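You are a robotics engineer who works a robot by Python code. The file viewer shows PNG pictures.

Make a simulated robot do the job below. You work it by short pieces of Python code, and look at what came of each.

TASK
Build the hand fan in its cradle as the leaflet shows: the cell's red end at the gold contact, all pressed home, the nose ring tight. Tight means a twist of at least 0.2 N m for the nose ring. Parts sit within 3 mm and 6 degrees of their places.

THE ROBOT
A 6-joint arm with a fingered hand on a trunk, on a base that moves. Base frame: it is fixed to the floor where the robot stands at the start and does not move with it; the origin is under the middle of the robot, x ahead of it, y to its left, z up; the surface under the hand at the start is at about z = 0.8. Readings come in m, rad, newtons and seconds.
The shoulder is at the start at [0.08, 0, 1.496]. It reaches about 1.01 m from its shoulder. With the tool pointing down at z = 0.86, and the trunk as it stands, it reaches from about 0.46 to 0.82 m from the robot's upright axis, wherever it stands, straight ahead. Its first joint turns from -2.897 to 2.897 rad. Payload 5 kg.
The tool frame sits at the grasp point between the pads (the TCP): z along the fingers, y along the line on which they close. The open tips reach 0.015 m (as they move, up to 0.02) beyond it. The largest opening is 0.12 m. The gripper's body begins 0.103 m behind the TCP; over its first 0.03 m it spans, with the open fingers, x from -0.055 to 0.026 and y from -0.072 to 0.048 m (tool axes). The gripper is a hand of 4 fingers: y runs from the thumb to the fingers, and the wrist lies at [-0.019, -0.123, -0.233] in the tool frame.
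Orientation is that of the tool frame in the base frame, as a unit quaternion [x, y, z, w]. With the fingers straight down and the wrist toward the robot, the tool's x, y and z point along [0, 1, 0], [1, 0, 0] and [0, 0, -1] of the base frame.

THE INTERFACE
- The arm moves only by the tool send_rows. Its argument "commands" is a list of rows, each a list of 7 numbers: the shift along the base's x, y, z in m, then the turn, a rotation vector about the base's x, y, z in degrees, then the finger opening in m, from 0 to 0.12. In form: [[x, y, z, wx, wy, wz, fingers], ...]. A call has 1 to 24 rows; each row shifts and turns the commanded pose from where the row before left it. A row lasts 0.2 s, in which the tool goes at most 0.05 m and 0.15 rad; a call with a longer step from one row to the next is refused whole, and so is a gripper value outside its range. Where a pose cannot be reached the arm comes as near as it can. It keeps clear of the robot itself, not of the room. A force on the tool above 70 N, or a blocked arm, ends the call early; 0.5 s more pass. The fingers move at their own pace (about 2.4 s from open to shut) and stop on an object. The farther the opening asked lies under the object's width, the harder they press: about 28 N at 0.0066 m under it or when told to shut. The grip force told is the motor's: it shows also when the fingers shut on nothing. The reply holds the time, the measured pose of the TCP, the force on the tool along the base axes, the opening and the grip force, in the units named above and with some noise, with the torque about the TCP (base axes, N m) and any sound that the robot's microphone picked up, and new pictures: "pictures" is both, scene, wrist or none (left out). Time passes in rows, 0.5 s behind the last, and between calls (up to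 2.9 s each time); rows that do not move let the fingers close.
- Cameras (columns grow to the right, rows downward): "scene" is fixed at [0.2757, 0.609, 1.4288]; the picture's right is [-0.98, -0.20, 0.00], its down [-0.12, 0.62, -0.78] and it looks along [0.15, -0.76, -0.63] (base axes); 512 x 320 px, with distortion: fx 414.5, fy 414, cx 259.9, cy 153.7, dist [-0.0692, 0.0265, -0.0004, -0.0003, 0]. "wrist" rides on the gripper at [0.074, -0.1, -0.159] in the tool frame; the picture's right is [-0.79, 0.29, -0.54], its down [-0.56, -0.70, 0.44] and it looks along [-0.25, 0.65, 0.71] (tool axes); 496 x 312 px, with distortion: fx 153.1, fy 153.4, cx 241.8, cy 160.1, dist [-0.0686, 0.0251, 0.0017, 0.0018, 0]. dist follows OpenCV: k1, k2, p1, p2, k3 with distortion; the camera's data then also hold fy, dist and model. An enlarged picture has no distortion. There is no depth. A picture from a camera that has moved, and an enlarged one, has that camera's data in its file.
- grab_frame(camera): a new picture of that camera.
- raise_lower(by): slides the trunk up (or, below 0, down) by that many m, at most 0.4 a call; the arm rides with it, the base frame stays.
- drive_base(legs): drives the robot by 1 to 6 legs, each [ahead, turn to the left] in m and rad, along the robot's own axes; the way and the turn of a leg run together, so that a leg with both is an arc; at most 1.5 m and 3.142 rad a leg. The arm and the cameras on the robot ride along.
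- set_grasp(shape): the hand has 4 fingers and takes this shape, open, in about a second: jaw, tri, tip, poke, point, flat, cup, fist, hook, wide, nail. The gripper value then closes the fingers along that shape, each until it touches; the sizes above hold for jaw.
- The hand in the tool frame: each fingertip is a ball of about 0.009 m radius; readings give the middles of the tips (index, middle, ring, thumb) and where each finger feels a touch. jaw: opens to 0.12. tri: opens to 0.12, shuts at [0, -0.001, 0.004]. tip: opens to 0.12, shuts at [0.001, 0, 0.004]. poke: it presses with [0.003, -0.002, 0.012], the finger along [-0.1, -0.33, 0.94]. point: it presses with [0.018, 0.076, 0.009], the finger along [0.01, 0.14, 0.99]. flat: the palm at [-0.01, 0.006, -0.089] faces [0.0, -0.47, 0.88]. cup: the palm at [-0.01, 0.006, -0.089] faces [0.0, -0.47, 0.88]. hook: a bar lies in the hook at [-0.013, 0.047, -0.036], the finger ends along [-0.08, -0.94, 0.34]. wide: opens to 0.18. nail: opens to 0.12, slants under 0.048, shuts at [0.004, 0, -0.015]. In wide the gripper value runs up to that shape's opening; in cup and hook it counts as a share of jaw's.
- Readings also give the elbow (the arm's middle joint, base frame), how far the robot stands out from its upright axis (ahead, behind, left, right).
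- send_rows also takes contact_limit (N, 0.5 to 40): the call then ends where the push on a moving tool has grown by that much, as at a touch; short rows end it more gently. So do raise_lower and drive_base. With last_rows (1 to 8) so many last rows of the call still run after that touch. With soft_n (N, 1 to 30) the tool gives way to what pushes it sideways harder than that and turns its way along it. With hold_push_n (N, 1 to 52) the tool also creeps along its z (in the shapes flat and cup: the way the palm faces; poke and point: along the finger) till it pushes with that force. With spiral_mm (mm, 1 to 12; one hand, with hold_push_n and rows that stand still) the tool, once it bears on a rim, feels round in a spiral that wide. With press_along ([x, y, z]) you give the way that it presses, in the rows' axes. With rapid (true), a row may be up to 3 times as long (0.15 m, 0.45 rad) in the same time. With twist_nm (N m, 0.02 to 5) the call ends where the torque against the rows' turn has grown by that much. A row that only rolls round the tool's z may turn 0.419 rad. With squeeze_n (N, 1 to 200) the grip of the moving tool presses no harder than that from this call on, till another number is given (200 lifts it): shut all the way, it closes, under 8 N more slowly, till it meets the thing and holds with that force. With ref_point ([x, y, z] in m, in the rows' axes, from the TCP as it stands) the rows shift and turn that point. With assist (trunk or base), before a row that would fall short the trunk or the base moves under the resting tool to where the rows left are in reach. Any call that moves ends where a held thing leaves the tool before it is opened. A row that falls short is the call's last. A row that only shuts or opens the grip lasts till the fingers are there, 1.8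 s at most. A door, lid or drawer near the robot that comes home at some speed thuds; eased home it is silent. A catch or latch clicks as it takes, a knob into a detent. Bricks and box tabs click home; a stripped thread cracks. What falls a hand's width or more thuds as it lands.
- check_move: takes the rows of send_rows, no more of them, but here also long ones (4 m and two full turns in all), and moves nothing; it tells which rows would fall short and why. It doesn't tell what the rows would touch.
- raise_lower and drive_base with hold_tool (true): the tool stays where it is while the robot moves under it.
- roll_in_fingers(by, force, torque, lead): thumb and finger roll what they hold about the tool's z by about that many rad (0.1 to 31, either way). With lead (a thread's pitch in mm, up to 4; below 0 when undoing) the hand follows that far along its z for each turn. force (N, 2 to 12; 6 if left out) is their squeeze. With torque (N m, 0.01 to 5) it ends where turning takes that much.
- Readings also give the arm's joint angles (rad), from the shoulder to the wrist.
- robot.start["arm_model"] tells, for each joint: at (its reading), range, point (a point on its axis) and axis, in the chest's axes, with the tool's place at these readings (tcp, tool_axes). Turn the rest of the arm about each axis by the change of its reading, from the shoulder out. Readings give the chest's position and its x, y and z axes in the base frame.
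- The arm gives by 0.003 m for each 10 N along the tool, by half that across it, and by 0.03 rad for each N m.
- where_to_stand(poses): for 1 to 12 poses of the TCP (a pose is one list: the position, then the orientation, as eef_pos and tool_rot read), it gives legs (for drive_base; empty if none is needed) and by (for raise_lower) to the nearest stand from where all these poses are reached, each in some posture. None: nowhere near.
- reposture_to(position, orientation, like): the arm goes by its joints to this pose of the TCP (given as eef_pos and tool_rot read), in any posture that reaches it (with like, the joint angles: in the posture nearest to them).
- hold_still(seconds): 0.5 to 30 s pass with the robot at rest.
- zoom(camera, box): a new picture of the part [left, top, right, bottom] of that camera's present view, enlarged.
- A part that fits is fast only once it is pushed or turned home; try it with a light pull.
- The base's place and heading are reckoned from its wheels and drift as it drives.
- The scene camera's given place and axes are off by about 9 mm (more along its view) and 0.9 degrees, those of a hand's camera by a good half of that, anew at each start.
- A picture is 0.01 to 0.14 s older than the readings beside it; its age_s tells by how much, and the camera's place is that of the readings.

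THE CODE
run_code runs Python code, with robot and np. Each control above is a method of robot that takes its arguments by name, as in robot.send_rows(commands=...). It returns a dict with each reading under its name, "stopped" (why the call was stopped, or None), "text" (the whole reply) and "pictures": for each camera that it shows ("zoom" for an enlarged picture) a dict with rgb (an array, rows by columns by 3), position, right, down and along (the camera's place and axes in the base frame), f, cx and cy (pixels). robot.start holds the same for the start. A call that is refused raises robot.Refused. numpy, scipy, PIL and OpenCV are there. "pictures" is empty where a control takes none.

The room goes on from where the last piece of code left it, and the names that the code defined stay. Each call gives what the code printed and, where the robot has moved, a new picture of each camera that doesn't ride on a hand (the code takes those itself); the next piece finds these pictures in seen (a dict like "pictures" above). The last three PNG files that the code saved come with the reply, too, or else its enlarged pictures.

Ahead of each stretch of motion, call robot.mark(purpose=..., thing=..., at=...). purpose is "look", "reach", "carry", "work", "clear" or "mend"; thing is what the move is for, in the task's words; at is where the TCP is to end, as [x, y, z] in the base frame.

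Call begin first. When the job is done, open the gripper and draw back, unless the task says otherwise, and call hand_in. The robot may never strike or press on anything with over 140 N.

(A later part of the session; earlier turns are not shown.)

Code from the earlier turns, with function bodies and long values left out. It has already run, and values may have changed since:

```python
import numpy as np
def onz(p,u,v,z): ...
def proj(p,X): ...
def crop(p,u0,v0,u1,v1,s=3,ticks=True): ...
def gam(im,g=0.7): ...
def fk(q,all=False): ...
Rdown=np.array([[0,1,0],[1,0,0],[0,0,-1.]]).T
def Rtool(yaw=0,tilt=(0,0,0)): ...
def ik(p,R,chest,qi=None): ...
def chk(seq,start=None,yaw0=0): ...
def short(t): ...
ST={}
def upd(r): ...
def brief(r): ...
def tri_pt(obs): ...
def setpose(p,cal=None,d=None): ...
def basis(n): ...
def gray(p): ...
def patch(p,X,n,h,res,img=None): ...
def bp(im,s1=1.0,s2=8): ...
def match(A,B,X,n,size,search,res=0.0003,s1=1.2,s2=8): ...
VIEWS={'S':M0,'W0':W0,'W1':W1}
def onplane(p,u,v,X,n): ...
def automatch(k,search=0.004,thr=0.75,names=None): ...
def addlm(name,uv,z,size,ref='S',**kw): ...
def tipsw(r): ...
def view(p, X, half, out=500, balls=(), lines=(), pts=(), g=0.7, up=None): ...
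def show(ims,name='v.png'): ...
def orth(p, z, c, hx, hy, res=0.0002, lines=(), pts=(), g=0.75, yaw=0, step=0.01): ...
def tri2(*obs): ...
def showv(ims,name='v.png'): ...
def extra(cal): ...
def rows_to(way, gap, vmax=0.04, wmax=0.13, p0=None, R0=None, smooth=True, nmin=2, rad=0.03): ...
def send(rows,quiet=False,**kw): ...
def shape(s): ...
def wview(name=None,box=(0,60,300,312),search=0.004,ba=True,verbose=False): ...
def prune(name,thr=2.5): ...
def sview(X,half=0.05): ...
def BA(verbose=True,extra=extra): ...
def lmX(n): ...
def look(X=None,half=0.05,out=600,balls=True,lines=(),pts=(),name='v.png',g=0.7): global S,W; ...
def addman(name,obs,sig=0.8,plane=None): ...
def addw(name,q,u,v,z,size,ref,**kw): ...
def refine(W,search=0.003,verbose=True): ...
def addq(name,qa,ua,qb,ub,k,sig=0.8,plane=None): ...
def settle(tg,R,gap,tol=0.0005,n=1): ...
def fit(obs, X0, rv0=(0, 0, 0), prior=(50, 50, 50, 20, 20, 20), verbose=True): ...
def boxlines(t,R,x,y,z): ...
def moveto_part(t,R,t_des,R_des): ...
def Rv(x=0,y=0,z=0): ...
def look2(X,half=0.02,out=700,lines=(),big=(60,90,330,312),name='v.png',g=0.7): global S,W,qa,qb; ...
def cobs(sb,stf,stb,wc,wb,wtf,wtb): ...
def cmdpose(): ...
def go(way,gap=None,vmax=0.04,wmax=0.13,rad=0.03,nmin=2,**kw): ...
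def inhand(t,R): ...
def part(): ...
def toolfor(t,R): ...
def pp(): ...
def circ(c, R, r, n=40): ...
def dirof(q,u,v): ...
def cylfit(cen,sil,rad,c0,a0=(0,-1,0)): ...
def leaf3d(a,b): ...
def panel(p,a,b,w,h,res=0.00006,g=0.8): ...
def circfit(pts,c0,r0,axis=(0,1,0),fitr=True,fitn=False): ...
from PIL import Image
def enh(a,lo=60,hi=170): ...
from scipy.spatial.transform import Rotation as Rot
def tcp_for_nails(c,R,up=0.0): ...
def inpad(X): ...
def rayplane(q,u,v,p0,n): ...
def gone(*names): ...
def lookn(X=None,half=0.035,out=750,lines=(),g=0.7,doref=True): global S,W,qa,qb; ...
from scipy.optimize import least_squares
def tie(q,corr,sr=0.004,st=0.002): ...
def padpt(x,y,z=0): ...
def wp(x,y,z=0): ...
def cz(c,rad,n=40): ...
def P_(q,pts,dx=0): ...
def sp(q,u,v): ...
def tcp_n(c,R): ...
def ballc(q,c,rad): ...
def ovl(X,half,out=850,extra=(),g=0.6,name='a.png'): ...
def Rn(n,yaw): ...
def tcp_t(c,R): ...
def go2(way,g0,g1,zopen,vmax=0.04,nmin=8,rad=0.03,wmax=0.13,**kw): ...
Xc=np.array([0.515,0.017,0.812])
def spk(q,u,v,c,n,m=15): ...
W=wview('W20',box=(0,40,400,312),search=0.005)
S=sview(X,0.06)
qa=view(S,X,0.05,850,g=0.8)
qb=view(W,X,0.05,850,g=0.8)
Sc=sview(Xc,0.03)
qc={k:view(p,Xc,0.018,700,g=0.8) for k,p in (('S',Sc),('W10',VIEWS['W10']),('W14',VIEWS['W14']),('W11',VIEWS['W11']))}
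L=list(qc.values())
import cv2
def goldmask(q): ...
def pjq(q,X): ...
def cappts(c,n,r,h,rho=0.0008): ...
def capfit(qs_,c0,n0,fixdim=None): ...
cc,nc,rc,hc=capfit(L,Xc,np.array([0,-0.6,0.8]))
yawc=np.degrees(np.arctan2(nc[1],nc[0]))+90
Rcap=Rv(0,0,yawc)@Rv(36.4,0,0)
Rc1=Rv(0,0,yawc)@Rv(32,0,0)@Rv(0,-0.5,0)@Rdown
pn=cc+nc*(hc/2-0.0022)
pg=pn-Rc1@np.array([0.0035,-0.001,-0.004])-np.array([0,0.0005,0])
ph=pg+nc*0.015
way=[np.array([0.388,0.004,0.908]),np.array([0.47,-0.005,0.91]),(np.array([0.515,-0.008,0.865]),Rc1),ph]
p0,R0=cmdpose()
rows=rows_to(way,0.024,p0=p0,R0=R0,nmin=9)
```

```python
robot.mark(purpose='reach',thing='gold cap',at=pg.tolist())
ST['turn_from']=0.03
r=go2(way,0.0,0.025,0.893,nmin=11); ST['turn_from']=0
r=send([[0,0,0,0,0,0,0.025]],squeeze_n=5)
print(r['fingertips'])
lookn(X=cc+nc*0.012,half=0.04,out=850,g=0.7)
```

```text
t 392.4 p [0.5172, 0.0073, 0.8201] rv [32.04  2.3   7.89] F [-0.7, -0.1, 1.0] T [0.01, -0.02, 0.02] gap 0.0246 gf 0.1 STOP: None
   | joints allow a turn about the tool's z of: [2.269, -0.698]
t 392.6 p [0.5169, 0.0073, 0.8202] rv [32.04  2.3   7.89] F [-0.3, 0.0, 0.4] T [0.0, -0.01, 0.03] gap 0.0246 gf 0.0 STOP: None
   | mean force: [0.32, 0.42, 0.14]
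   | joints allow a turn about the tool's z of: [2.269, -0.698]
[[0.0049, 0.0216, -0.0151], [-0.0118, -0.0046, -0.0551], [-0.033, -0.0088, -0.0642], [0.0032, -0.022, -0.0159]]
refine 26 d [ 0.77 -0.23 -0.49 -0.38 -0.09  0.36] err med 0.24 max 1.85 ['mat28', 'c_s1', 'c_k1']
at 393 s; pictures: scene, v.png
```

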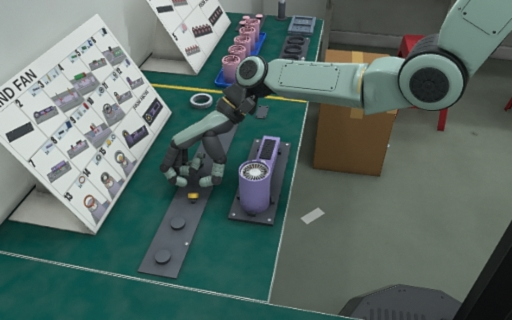

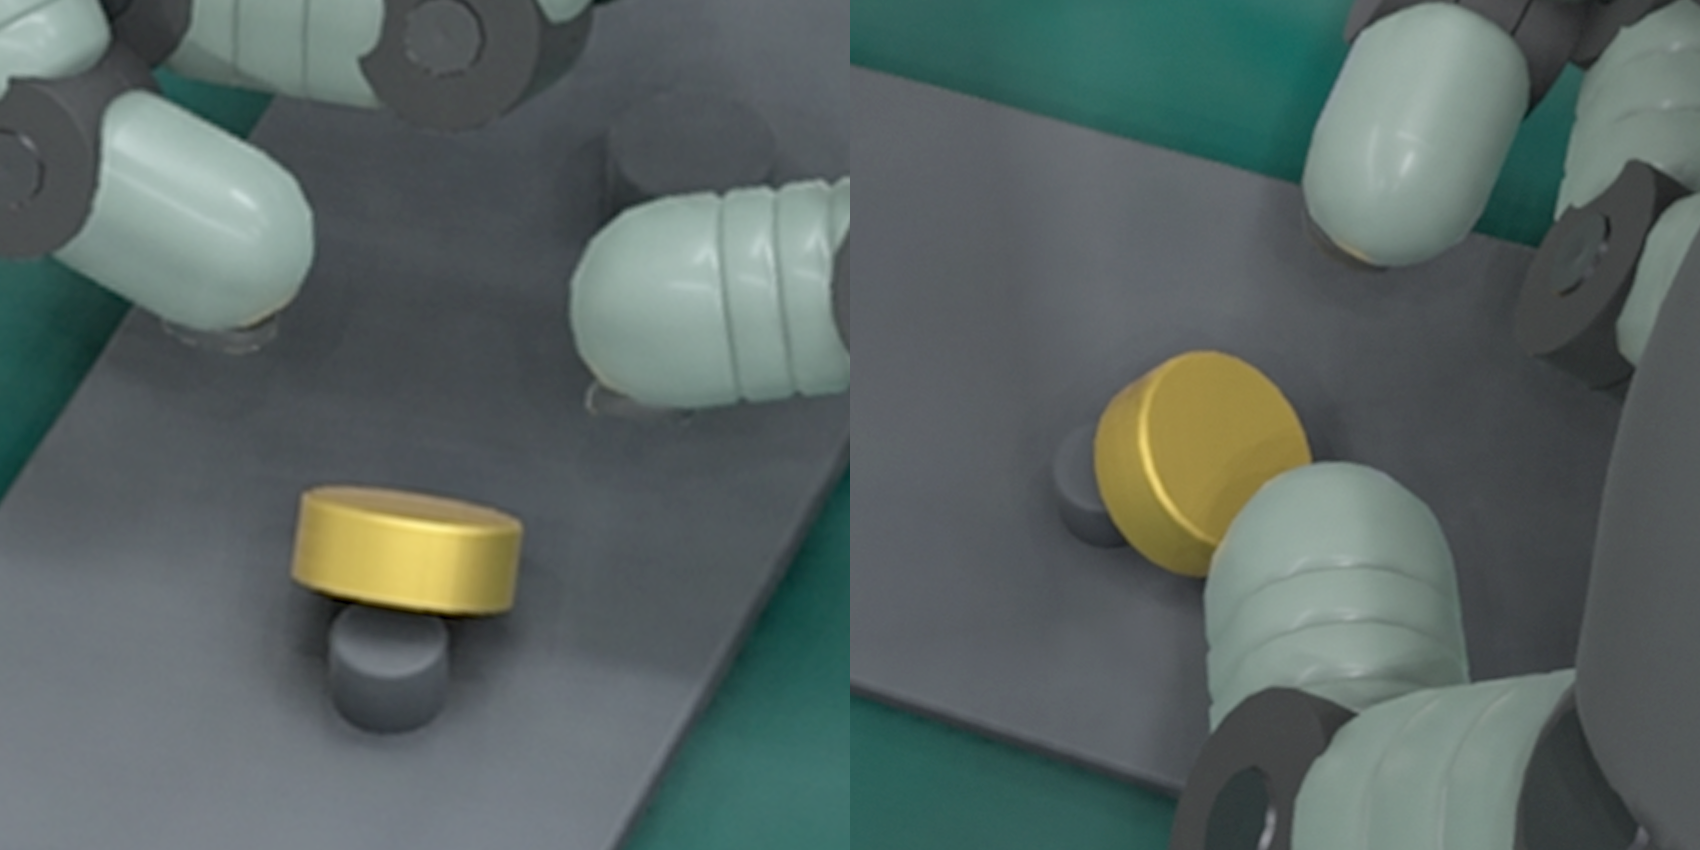

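```python
bi=tri2((qa,222,240),(qb,541,179)); bt=tri2((qa,678,301),(qb,482,584))
top=cc+nc*hc/2
print(np.round(Rcap.T@(bi[0]-top)*1e3,1),bi[1],np.round(Rcap.T@(bt[0]-top)*1e3,1),bt[1])
ovl(cc+nc*0.012,0.04,extra=[circ(top,Rcap,rc),circ(cc-nc*hc/2,Rcap,rc)],g=0.7)
```

```text
[21.7  1.3 21.7] 0.14 [-22.1   0.8  23.9] 0.03
at 393 s; pictures: a.png
```

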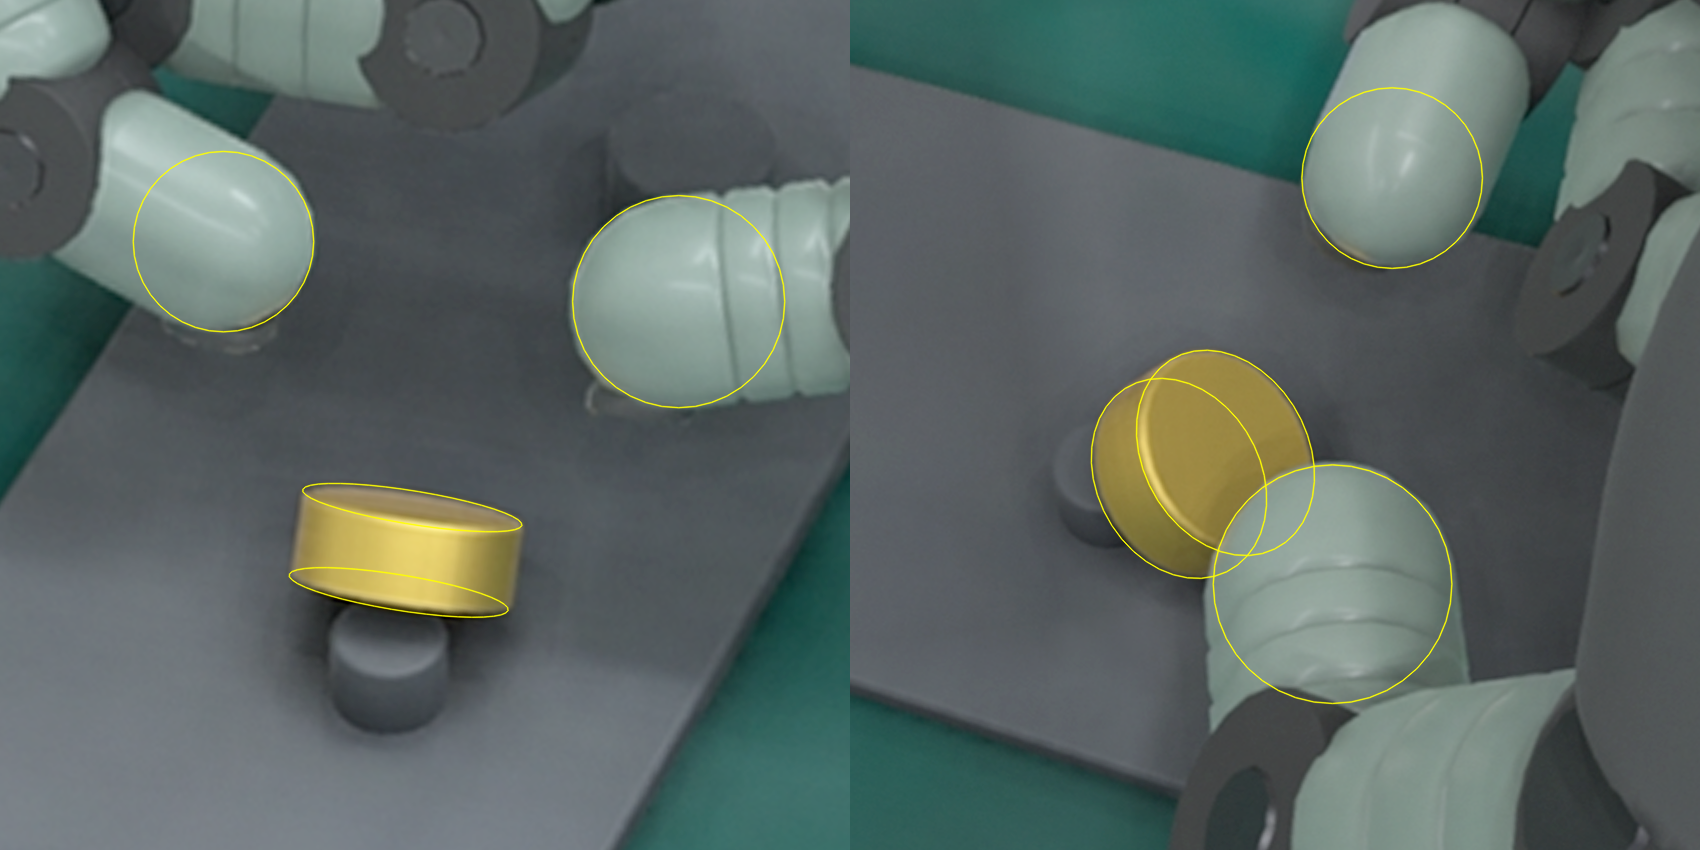

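```python
print(ST['p'],ST['gap'])
d=Rcap@np.array([-0.0005,-0.0005,-0.0155])
r=send([[*(d*f),0,0,0,0.025] for f in (0.35,0.35,0.2,0.1)]+[[0,0,0,0,0,0,0.025]],contact_limit=1.5)
print(r['fingertips'])
lookn(X=cc+nc*0.006,half=0.034,out=850,g=0.7)
```

```text
[0.5169 0.0073 0.8202] 0.025
t 394.0 p [0.5153, 0.0172, 0.8078] rv [32.04  2.3   7.89] F [-0.7, -0.4, 0.1] T [0.02, 0.01, -0.02] gap 0.0246 gf 0.1 STOP: None
   | joints allow a turn about the tool's z of: [2.269, -0.524]
[[0.0049, 0.0216, -0.0151], [-0.0118, -0.0046, -0.0551], [-0.033, -0.0088, -0.0642], [0.0032, -0.022, -0.0159]]
refine 24 d [ 1.42 -0.94 -1.26 -0.54 -1.2   0.26] err med 0.24 max 2.84 ['stripB', 'c_s1', 'c_k1']
at 394 s; pictures: scene, v.png
```

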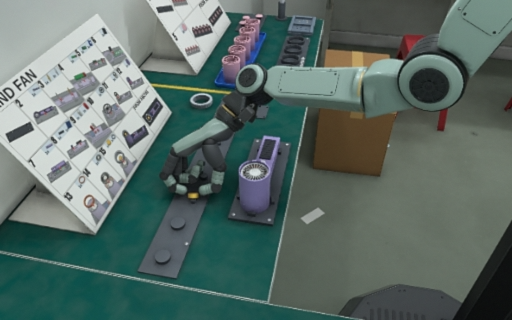

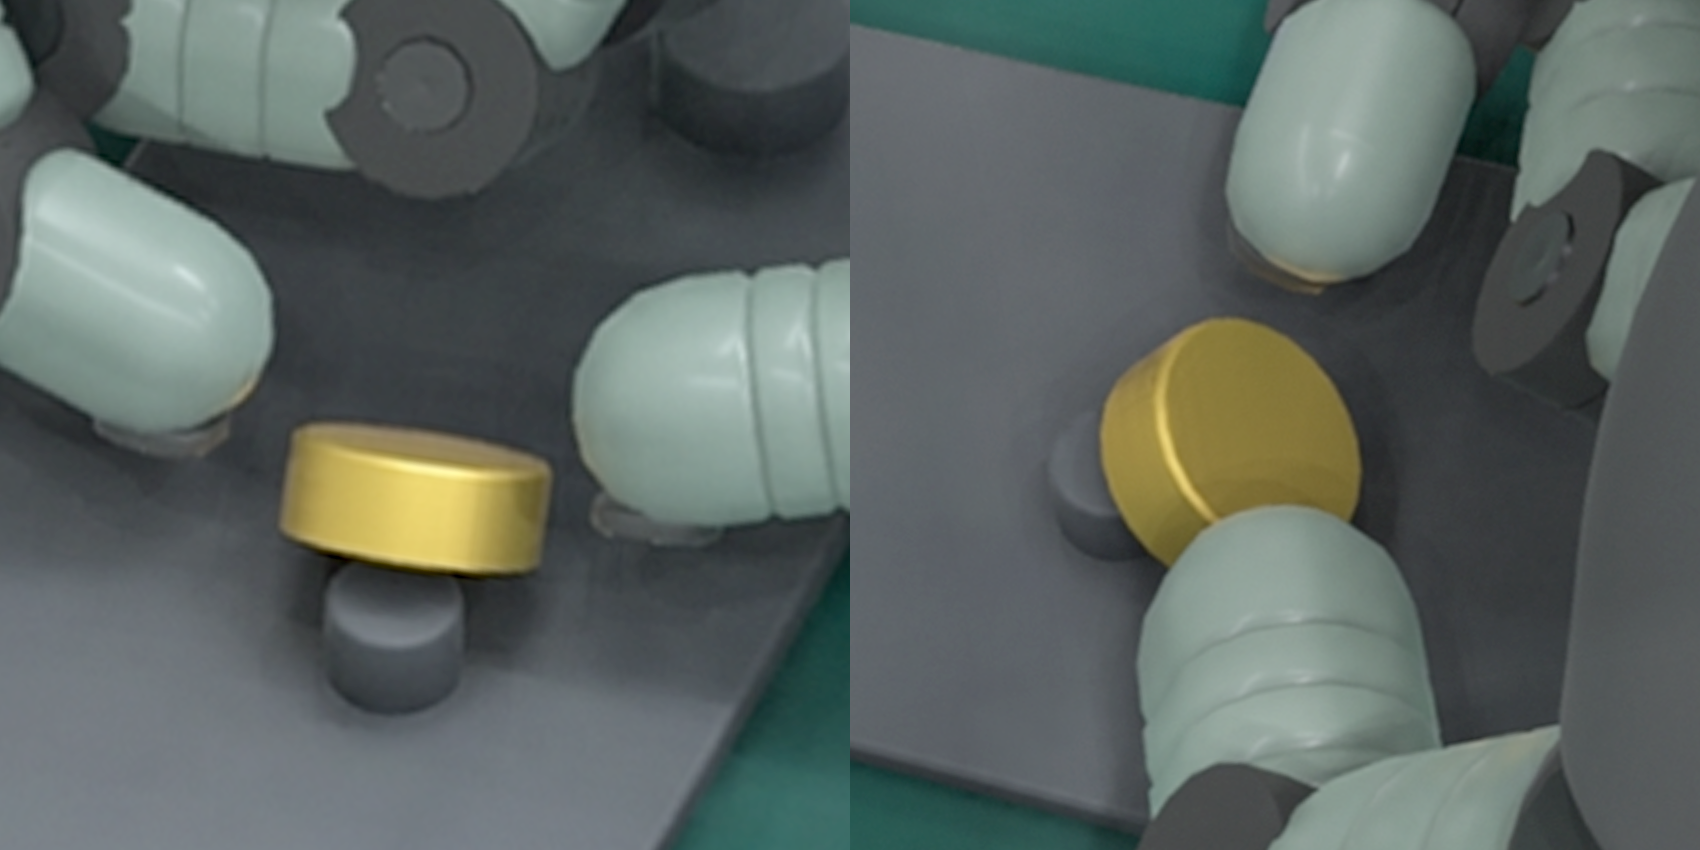

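```python
robot.mark(purpose='reach',thing='gold cap',at=[0.5153,0.0172,0.8078])
r=send([[0,0,0,0,0,0,0]]*7,squeeze_n=5)
print(r['text'])
lookn(cc,0.035,620)
```

```text
t 396.1 p [0.5153, 0.0169, 0.8081] rv [32.04  2.3   7.89] F [-0.7, -1.3, 0.9] T [-0.01, 0.0, 0.01] gap 0.0124 gf 5.4 STOP: None
   | mean force: [0.13, -0.15, 0.35]
   | touch: [[0.0016, 0.0087, -0.0074], -, -, [0.0014, -0.0121, -0.0071]]
   | joints allow a turn about the tool's z of: [2.269, -0.524]
time_s: 396.1
eef_pos: [0.5153, 0.0169, 0.8081]
tool_rot: [0.63, 0.726, 0.181, -0.209]
force: [-0.7, -1.3, 0.9]
mean force: [0.13, -0.15, 0.35]
ft_torque: [-0.01, 0.0, 0.01]
finger_gap: 0.0124
grasp_force: 5.4
shape: nail
fingertips: [[0.005, 0.0148, -0.0139], [-0.0112, -0.0038, -0.067], [-0.0333, -0.0074, -0.076], [0.0035, -0.0189, -0.0162]]
touch: [[0.0016, 0.0087, -0.0074], -, -, [0.0014, -0.0121, -0.0071]]
joint angles: [0.314, 0.237, 0.0, 1.107, 0.838, -1.049, -0.588]
elbow: [0.1072, -0.0395, 1.1102]
joints allow a turn about the tool's z of: [2.269, -0.524]
trunk travel left (down, up): [-0.775, 0.065]
robot x, y, heading: [-0.1, -0.0028, 0.002]
stands out: [0.684, 0.296, 0.338, 0.338]
chest position: [-0.0999, -0.0001, 1.4956]
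chest axes: [[1.0, 0.0022, 0.0], [-0.0022, 1.0, 0.0001], [0.0, -0.0001, 1.0]]
refine 24 d [ 1.43 -0.91 -1.23 -0.74 -1.62 -0.06] err med 0.22 max 2.87 ['stripB', 'c_s1', 'c_k1']
at 396 s; pictures: scene, v.png
```

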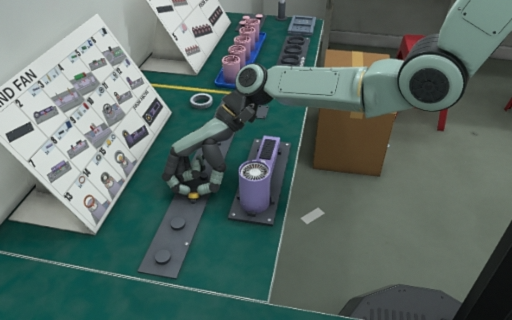

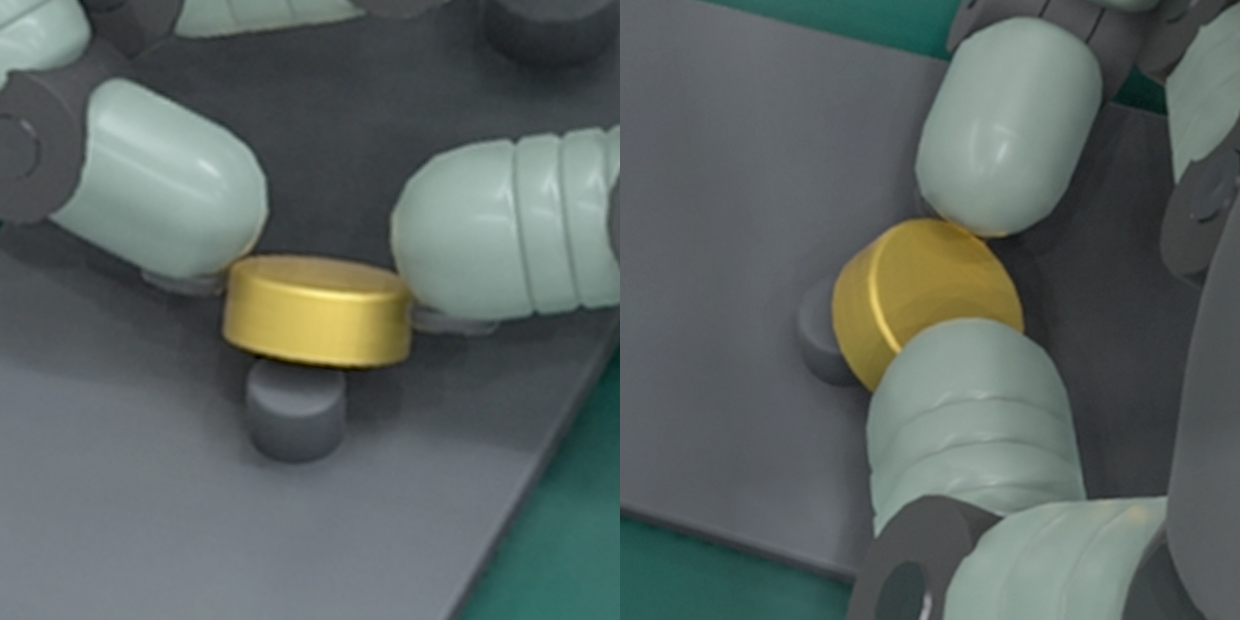

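```python
c1,n1,r1,h1=capfit([qa],cc,nc)
print(cc,nc)
print(tipsw(ST['r']))
print(ST['R'].round(3), Rot.from_quat(ST['r']['tool_rot']).as_matrix().round(3))
```

```text
cap [0.373  0.3393 1.1563] [ 0.104 -0.567  0.817] 4.51 3.99 rms 0.16
[0.5152 0.0184 0.812 ] [ 0.086  -0.5869  0.8051]
[[ 0.5304  0.0159  0.8225]
 [ 0.5179 -0.0283  0.8589]
 [ 0.5177 -0.052   0.8548]
 [ 0.4974  0.0086  0.8237]]
[[-0.119  0.99  -0.075]
 [ 0.839  0.141  0.526]
 [ 0.531 -0.001 -0.847]] [[-0.119  0.99  -0.075]
 [ 0.839  0.141  0.526]
 [ 0.531 -0.001 -0.847]]
at 396 s; pictures: none, as the robot has not moved
```

```python
top=cc+0.0041*nc+np.array([-0.0012,-0.0002,0])
inhand(top,Rcap)
hub=np.array([0.3878,0.0081,0.889])
pT,RT=toolfor(hub+[0,0,0.0082+0.016],Rv(0,0,0))
print(pT,np.degrees(Rot.from_matrix(RT@Rdown.T).as_rotvec()))
p0=ST['p'].copy()
robot.mark(purpose='carry',thing='gold cap',at=pT.tolist())
r=send([[*(nc*0.003),0,0,0,0],[*(nc*0.004+[0,0,0.001]),0,0,0,0],[0,-0.001,0.008,0,0,0,0]],squeeze_n=5)
lookn(ST['p']+ST['R']@ST['ih'][0],0.035,620)
```

```text
[0.3889 0.0046 0.9068] [-4.3062 -0.1058 -0.2092]
t 397.1 p [0.5146, 0.0118, 0.8216] rv [31.96  2.22  7.89] F [0.6, 0.7, 0.7] T [-0.02, 0.0, 0.0] gap 0.0123 gf 5.0 STOP: None
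   | touch: [[0.0024, 0.0092, -0.0072], -, -, [0.0021, -0.0122, -0.0073]]
   | joints allow a turn about the tool's z of: [2.269, -0.698]
refine 26 d [ 1.59 -0.01 -0.72 -0.82  1.    0.02] err med 0.24 max 2.09 ['mat28', 'c_s1', 'c_k1']
at 397 s; pictures: scene, v.png
```

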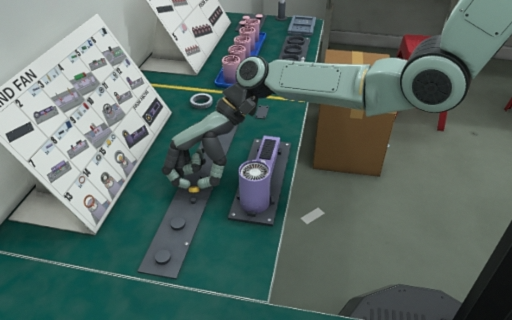

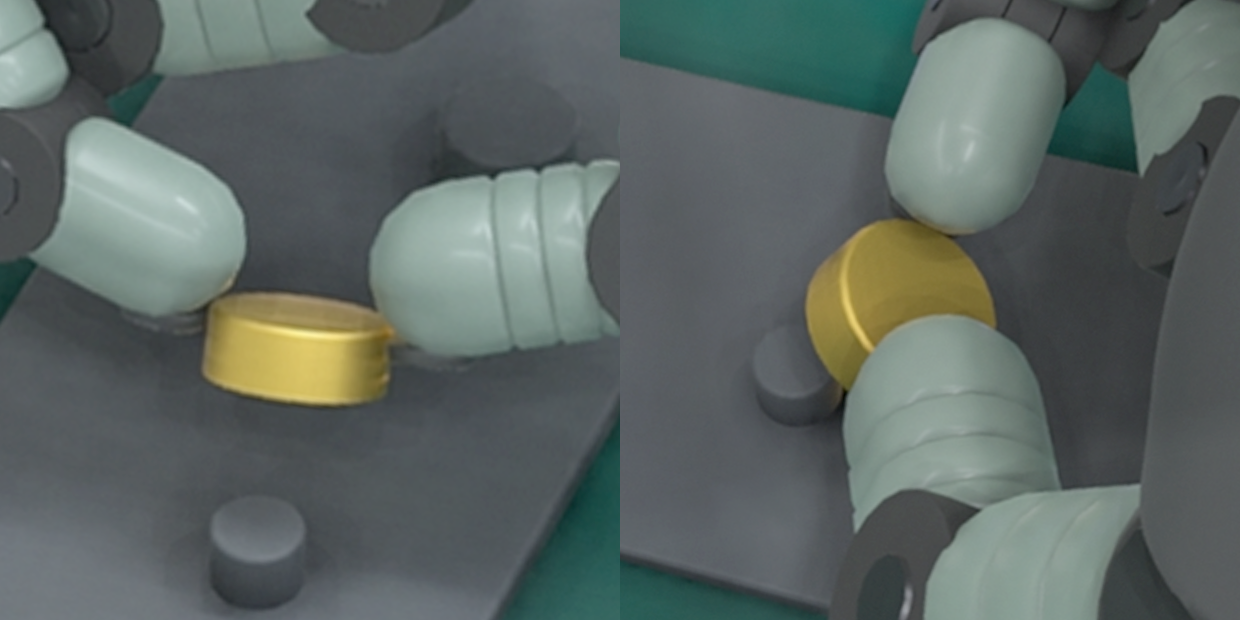

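```python
r=go([[0.5146,0.008,0.925],([0.42,0.005,0.925],RT),pT+[0,0,0.004],pT],gap=0,vmax=0.025,rad=0.03,squeeze_n=5)
X=ST['p']+ST['R']@ST['ih'][0]
lookn(X-[0,0,0.012],0.04,800)
```

```text
t 399.8 p [0.3917, 0.0046, 0.9075] rv [-4.54 -0.16  0.08] F [-0.4, 0.6, -0.2] T [0.0, -0.01, 0.0] gap 0.0122 gf 5.4 STOP: None
   | touch: [[0.003, 0.0082, -0.0079], -, -, [0.0023, -0.0122, -0.0066]]
   | joints allow a turn about the tool's z of: [1.571, -1.745]
refine 62 d [-0.49  1.24 -0.01  0.72  0.7  -0.99] err med 0.26 max 2.54 ['stripB', 'stripC', 'stripD', 'crB', 'crC', 'mat19', 'c_s1', 'c_s2', 'c_s3', 'c_k1', 'c_k2', 'c_k3']
at 400 s; pictures: scene, v.png
```

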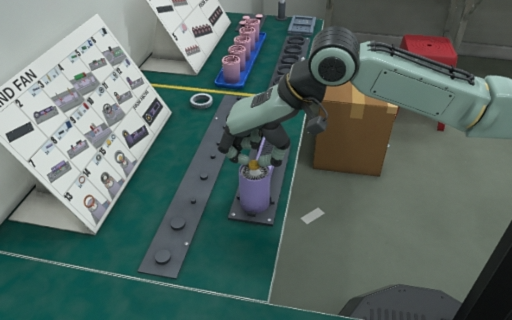

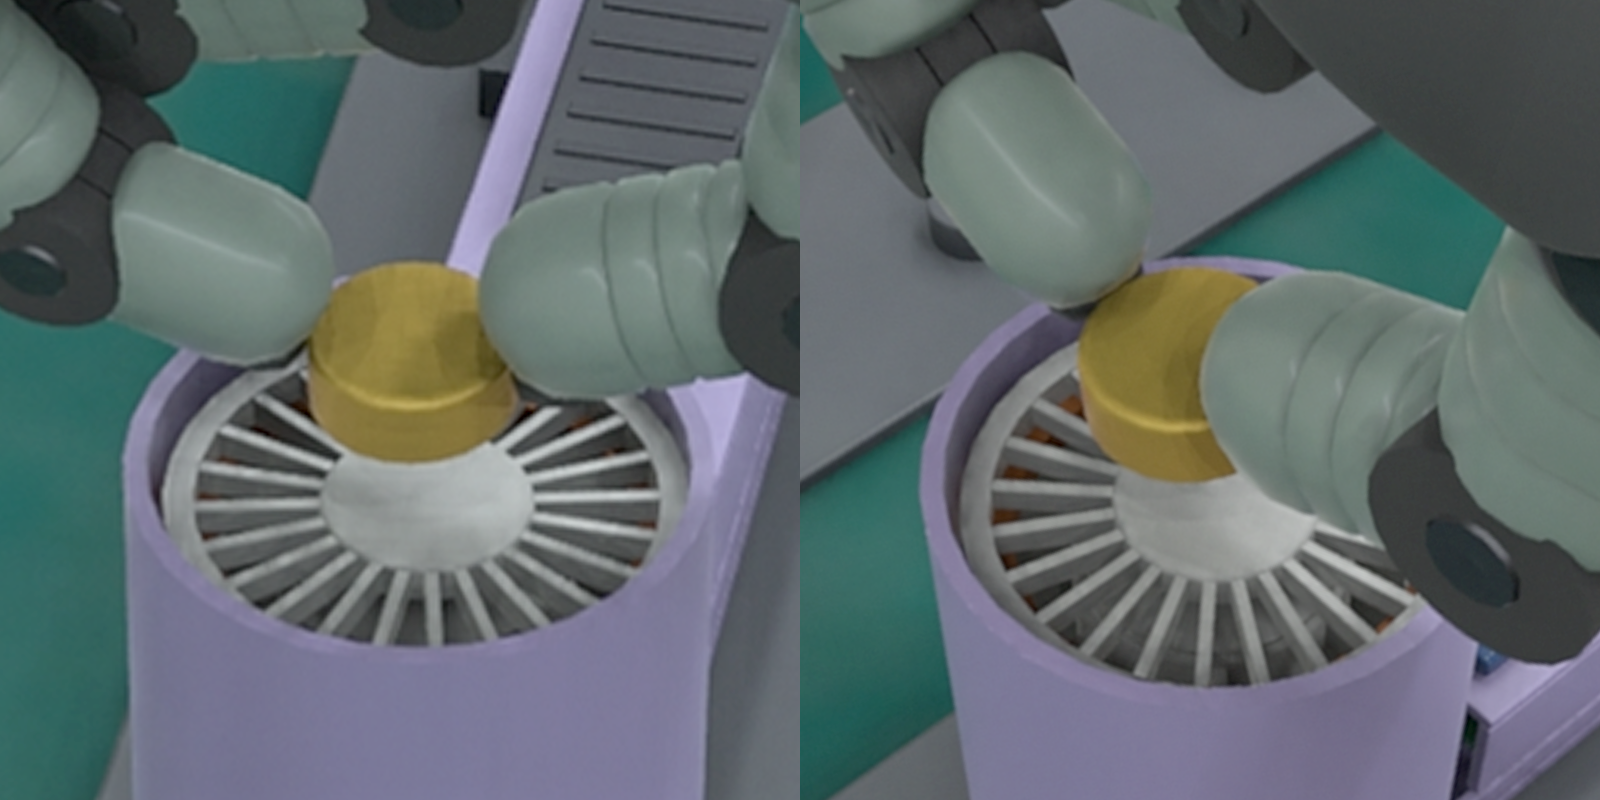

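```python
Xm=np.array([0.389,0.008,0.898])
qa=view(S,Xm,0.022,900,g=0.8);qb=view(W,Xm,0.022,900,g=0.8)
Image.fromarray(np.hstack([qa['rgb'],qb['rgb']]).astype(np.uint8)).save('v.png')
print(S['position'],W['position'])
```

```text
[0.2663 0.5813 1.4157] [0.2902 0.0967 1.0539]
at 400 s; pictures: v.png
```

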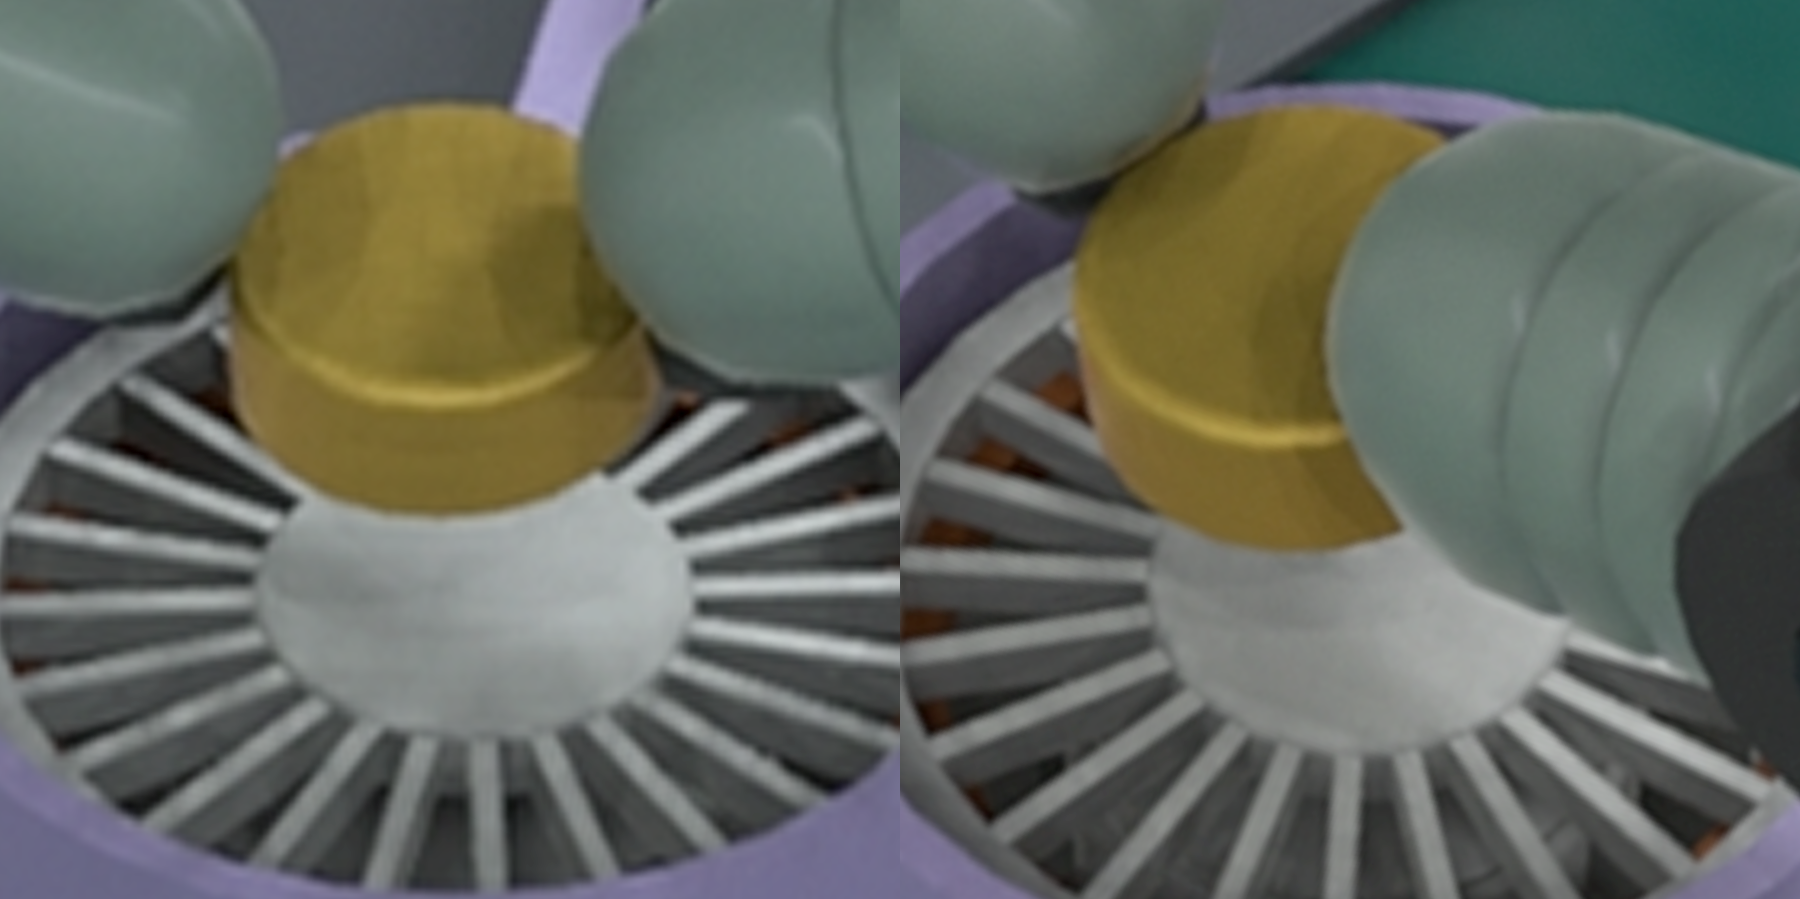

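```python
Z=(0,0,1)
hubp=P_(qa,[(255,580),(272,640),(325,700),(400,733),(480,741),(560,728),(640,685),(685,620),(692,580),(672,525),(630,485),(275,530)])+P_(qb,[(1147,590),(1165,655),(1205,700),(1270,742),(1350,756),(1430,748),(1500,712),(1545,670),(1568,625),(1155,535)],900)
ch,rh,nh=circfit(hubp,hub,10.7,Z)
topp=P_(qa,[(285,165),(350,122),(440,103),(520,115),(570,138),(238,260),(262,330),(330,380),(430,402),(520,392),(600,355)])+P_(qb,[(1075,290),(1100,215),(1150,165),(1210,122),(1300,106),(1380,116),(1440,143),(1110,375),(1180,420),(1260,440),(1330,437)],900)
ct,rt,nt=circfit(topp,hub+[0,0,0.022],10.2,Z,True,True)
botp=P_(qa,[(236,430),(280,478),(350,508),(440,518),(520,508),(600,472),(650,420)])+P_(qb,[(1095,450),(1130,495),(1200,535),(1290,551),(1350,546),(1400,532)],900)
cb_,rb,nb=circfit(botp,hub+[0,0,0.014],10.5,Z,False,False)
print(ST['p'], ST['r']['eef_pos'])
```

```text
circ [0.3876 0.0085 0.8894] r 10.80 n [0. 0. 1.] sd [0.07 0.12 0.13 0.04 0.   0.  ] rms 0.13
circ [0.3885 0.0118 0.914 ] r 9.84 n [0.001 0.105 0.994] sd [0.09 0.16 0.16 0.1  1.   1.52] rms 0.14
circ [0.389  0.0112 0.9056] r 10.50 n [0. 0. 1.] sd [0.09 0.17 0.19 0.   0.   0.  ] rms 0.12
[0.3917 0.0046 0.9075] [0.3917, 0.0046, 0.9075]
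at 400 s; pictures: none, as the robot has not moved
```

```python
inhand([0.3888,0.0111,0.9056],Rv(-5,0,0))
tgt=np.array([0.3879,0.0083,0.8894])
pT,RT=toolfor(tgt+[0.0003,0,0.005],np.eye(3))
print(pT)
robot.mark(purpose='carry',thing='gold cap',at=(pT-[0,0,0.005]).tolist())
r=go([(pT,RT)],gap=0,nmin=4,squeeze_n=5,contact_limit=3)
lookn(np.array([0.388,0.008,0.895]),0.025,900,g=0.8)
```

```text
[0.3911 0.0017 0.8957]
t 401.0 p [0.3911, 0.0021, 0.8953] rv [0.49 0.   0.16] F [0.6, 0.0, -0.6] T [0.02, 0.0, 0.03] gap 0.0122 gf 4.9 STOP: None
   | touch: [[0.0025, 0.0079, -0.0069], -, -, [0.0018, -0.0121, -0.0059]]
   | joints allow a turn about the tool's z of: [1.745, -1.745]
refine 62 d [-1.56 -0.14 -0.16  0.29 -0.55 -1.81] err med 0.26 max 2.77 ['stripB', 'stripC', 'stripD', 'crB', 'crC', 'mat19', 'mat20', 'c_s1', 'c_s2', 'c_s3', 'c_k1', 'c_k2', 'c_k3']
at 401 s; pictures: scene, v.png
```

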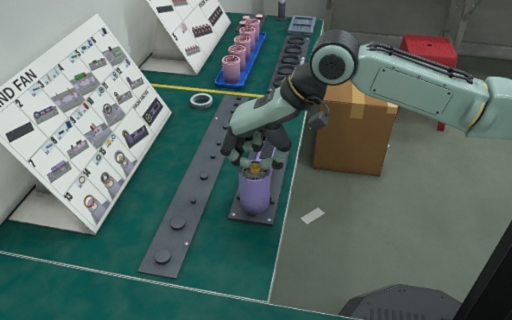

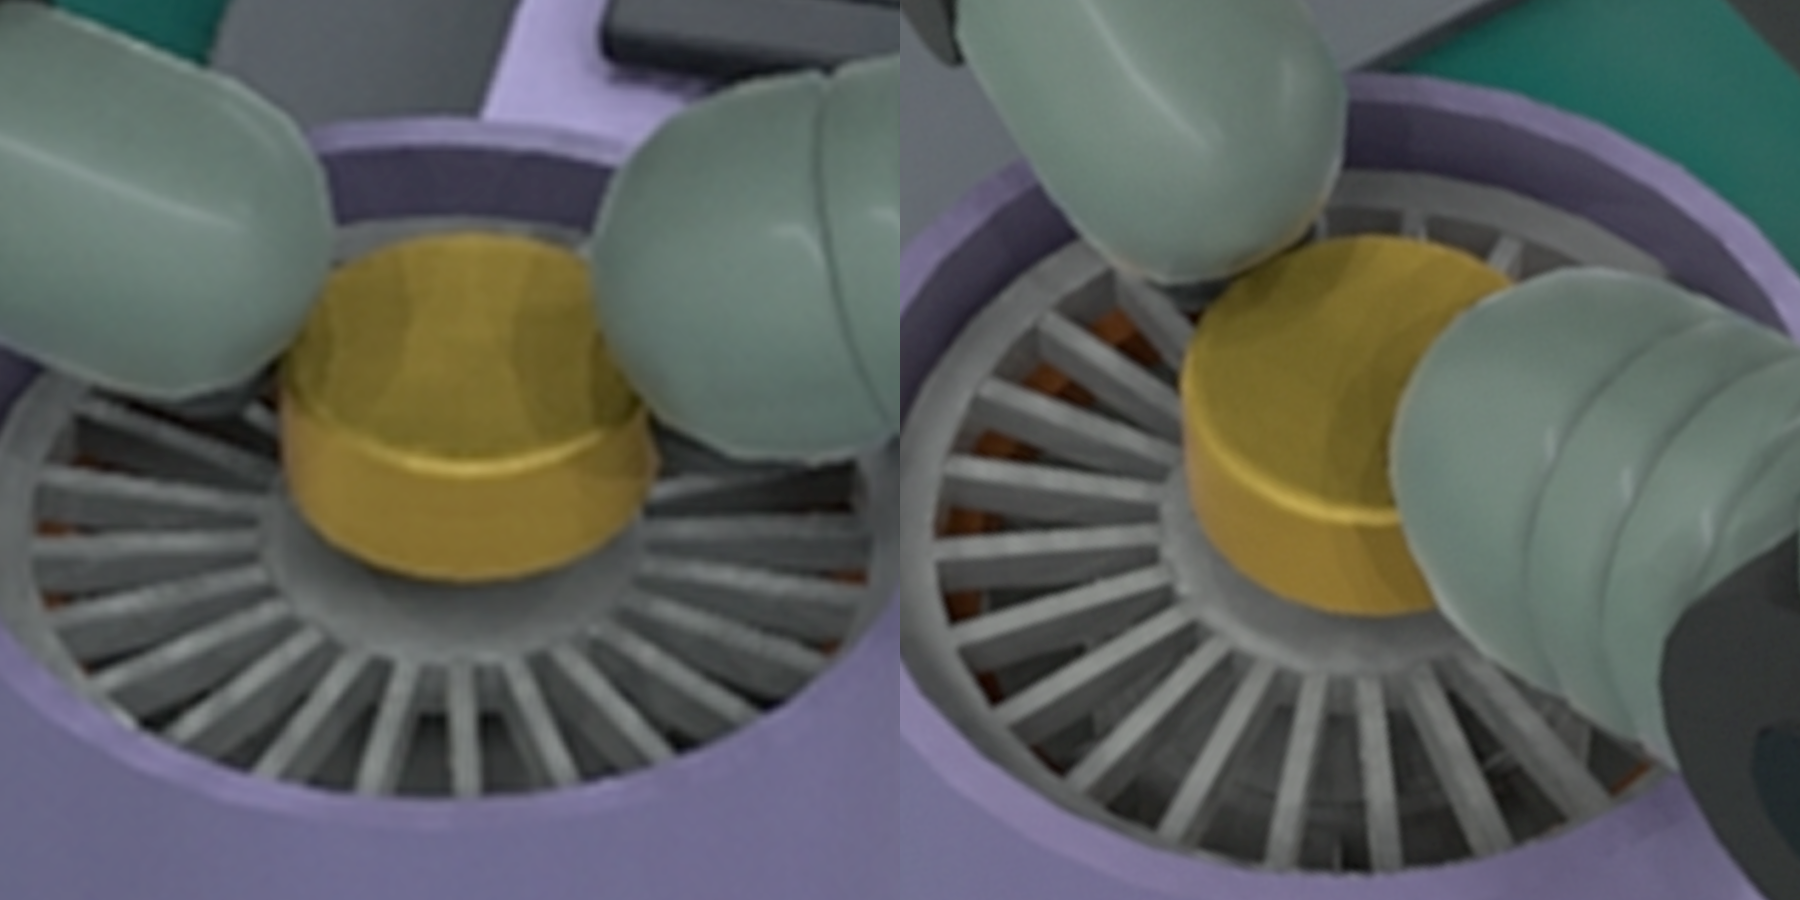

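```python
hubp=P_(qa,[(262,540),(285,595),(330,632),(390,655),(455,661),(520,650),(585,620),(630,570),(642,535)])+P_(qb,[(1160,500),(1168,560),(1205,615),(1260,655),(1330,675),(1400,672),(1450,660)],900)
ch,rh,nh=circfit(hubp,hub,10.8,Z,False)
topp=P_(qa,[(330,275),(390,245),(470,233),(540,242),(590,262),(284,380),(320,430),(390,462),(470,472),(550,458),(620,420)])+P_(qb,[(1183,390),(1200,330),(1240,283),(1300,246),(1370,235),(1440,248),(1505,280),(1215,455),(1275,500),(1340,517),(1390,516)],900)
ct,rt,nt=circfit(topp,hub+[0,0,0.013],10.0,Z,True,True)
botp=P_(qa,[(285,480),(320,535),(390,570),(465,580),(540,570),(610,535),(652,480)])+P_(qb,[(1190,520),(1225,565),(1290,602),(1360,615),(1430,609)],900)
cb_,rb,nb=circfit(botp,hub+[0,0,0.005],10.5,Z,False,False)
```

```text
circ [0.3879 0.008  0.889 ] r 10.80 n [-0. -0.  1.] sd [0.07 0.12 0.14 0.   0.   0.  ] rms 0.22
circ [0.3874 0.0069 0.9015] r 10.15 n [ 0.026 -0.005  1.   ] sd [0.07 0.14 0.14 0.09 0.82 1.15] rms 0.12
circ [0.3871 0.0075 0.8944] r 10.50 n [0. 0. 1.] sd [0.08 0.16 0.18 0.   0.   0.  ] rms 0.08
at 401 s; pictures: none, as the robot has not moved
```

```python
r=send([[0.0008,0.0005,-0.002,0,0,0,0],[0.0005,0.0002,-0.002,0,0,0,0],[0.0001,0,-0.0015,0,0,0,0],[0,0,-0.0015,0,0,0,0],[0,0,-0.0015,0,0,0,0]],squeeze_n=5,contact_limit=3)
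lookn(np.array([0.388,0.008,0.895]),0.025,900,g=0.8)
```

```text
t 402.6 p [0.3901, 0.0019, 0.8898] rv [0.49 0.   0.16] F [1.0, 0.4, 0.4] T [0.03, 0.03, -0.03] gap 0.0123 gf 4.6 STOP: stopped in row 5: the force on the tool changed by as much as was asked; the commanded pose now lies on the row's line, as far along as the tool got
   | touch: [[0.0034, 0.0081, -0.0068], -, -, [0.0023, -0.0127, -0.0053]]
   | joints allow a turn about the tool's z of: [1.745, -1.745]
   | heard: snap
   | stopped in row 5: the force on the tool changed by as much as was asked; the commanded pose now lies on the row's line, as far along as the tool got
refine 61 d [ 0.89  0.35  0.69  0.95 -0.31 -2.1 ] err med 0.28 max 2.90 ['stripB', 'stripC', 'stripD', 'crB', 'crC', 'mat19', 'mat23', 'c_s1', 'c_s2', 'c_s3', 'c_k1', 'c_k2', 'c_k3']
at 403 s; pictures: scene, v.png
```

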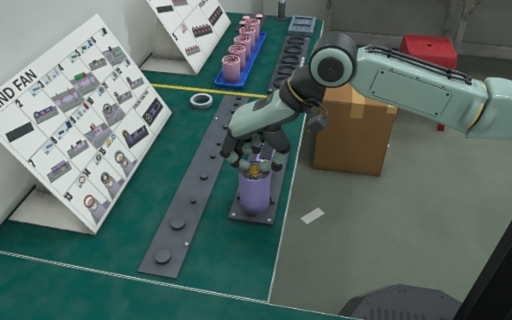

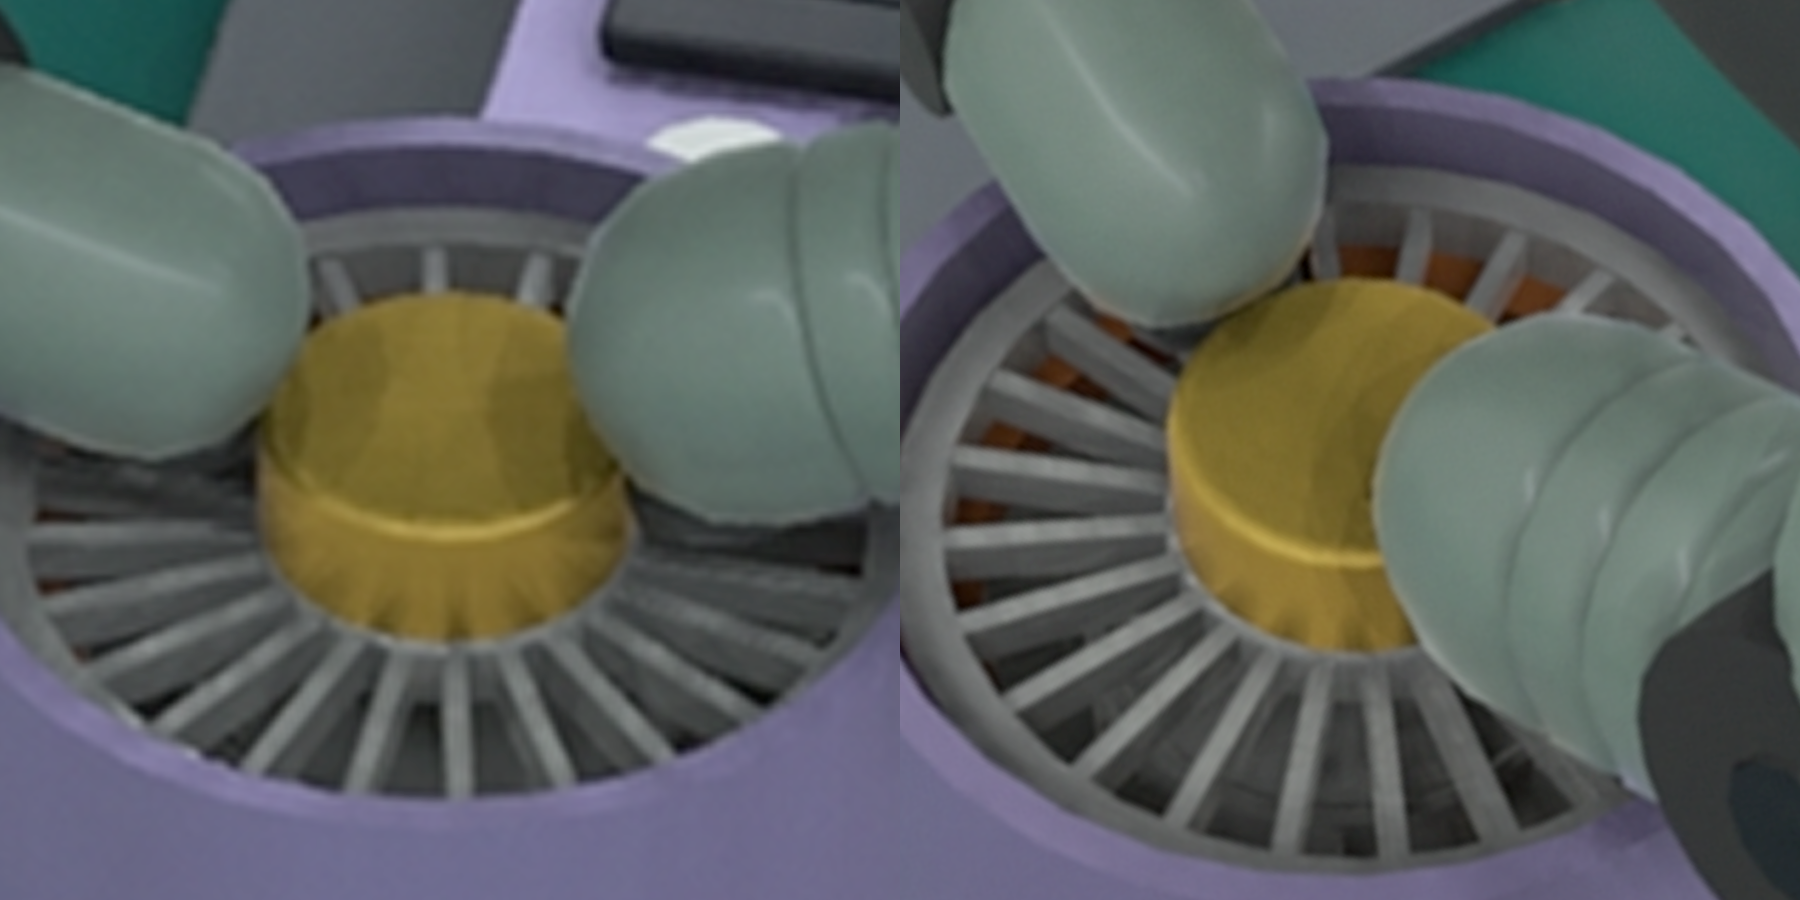

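```python
robot.mark(purpose='work',thing='gold cap',at=[0.3901,0.0019,0.888])
r=send([[0,0,0,0,0,0,0]]*8,squeeze_n=11,hold_push_n=15)
lookn(np.array([0.388,0.008,0.895]),0.035,800,g=0.8)
```

```text
t 404.4 p [0.3922, 0.0031, 0.8883] rv [ 0.57 -0.41  0.16] F [-0.1, 0.0, 14.7] T [0.07, 0.05, 0.01] gap 0.0145 gf 10.8 STOP: None
   | mean force: [-1.08, 0.28, 12.86]
   | touch: [[0.0034, 0.0086, -0.0074], -, -, [0.003, -0.0128, -0.008]]
   | joints allow a turn about the tool's z of: [1.745, -1.92]
refine 60 d [-0.35 -0.87  0.23  1.09  0.19 -2.61] err med 0.29 max 2.82 ['stripB', 'stripC', 'stripD', 'crB', 'crC', 'mat19', 'c_s1', 'c_s2', 'c_s3', 'c_k1', 'c_k2', 'c_k3']
at 404 s; pictures: scene, v.png
```

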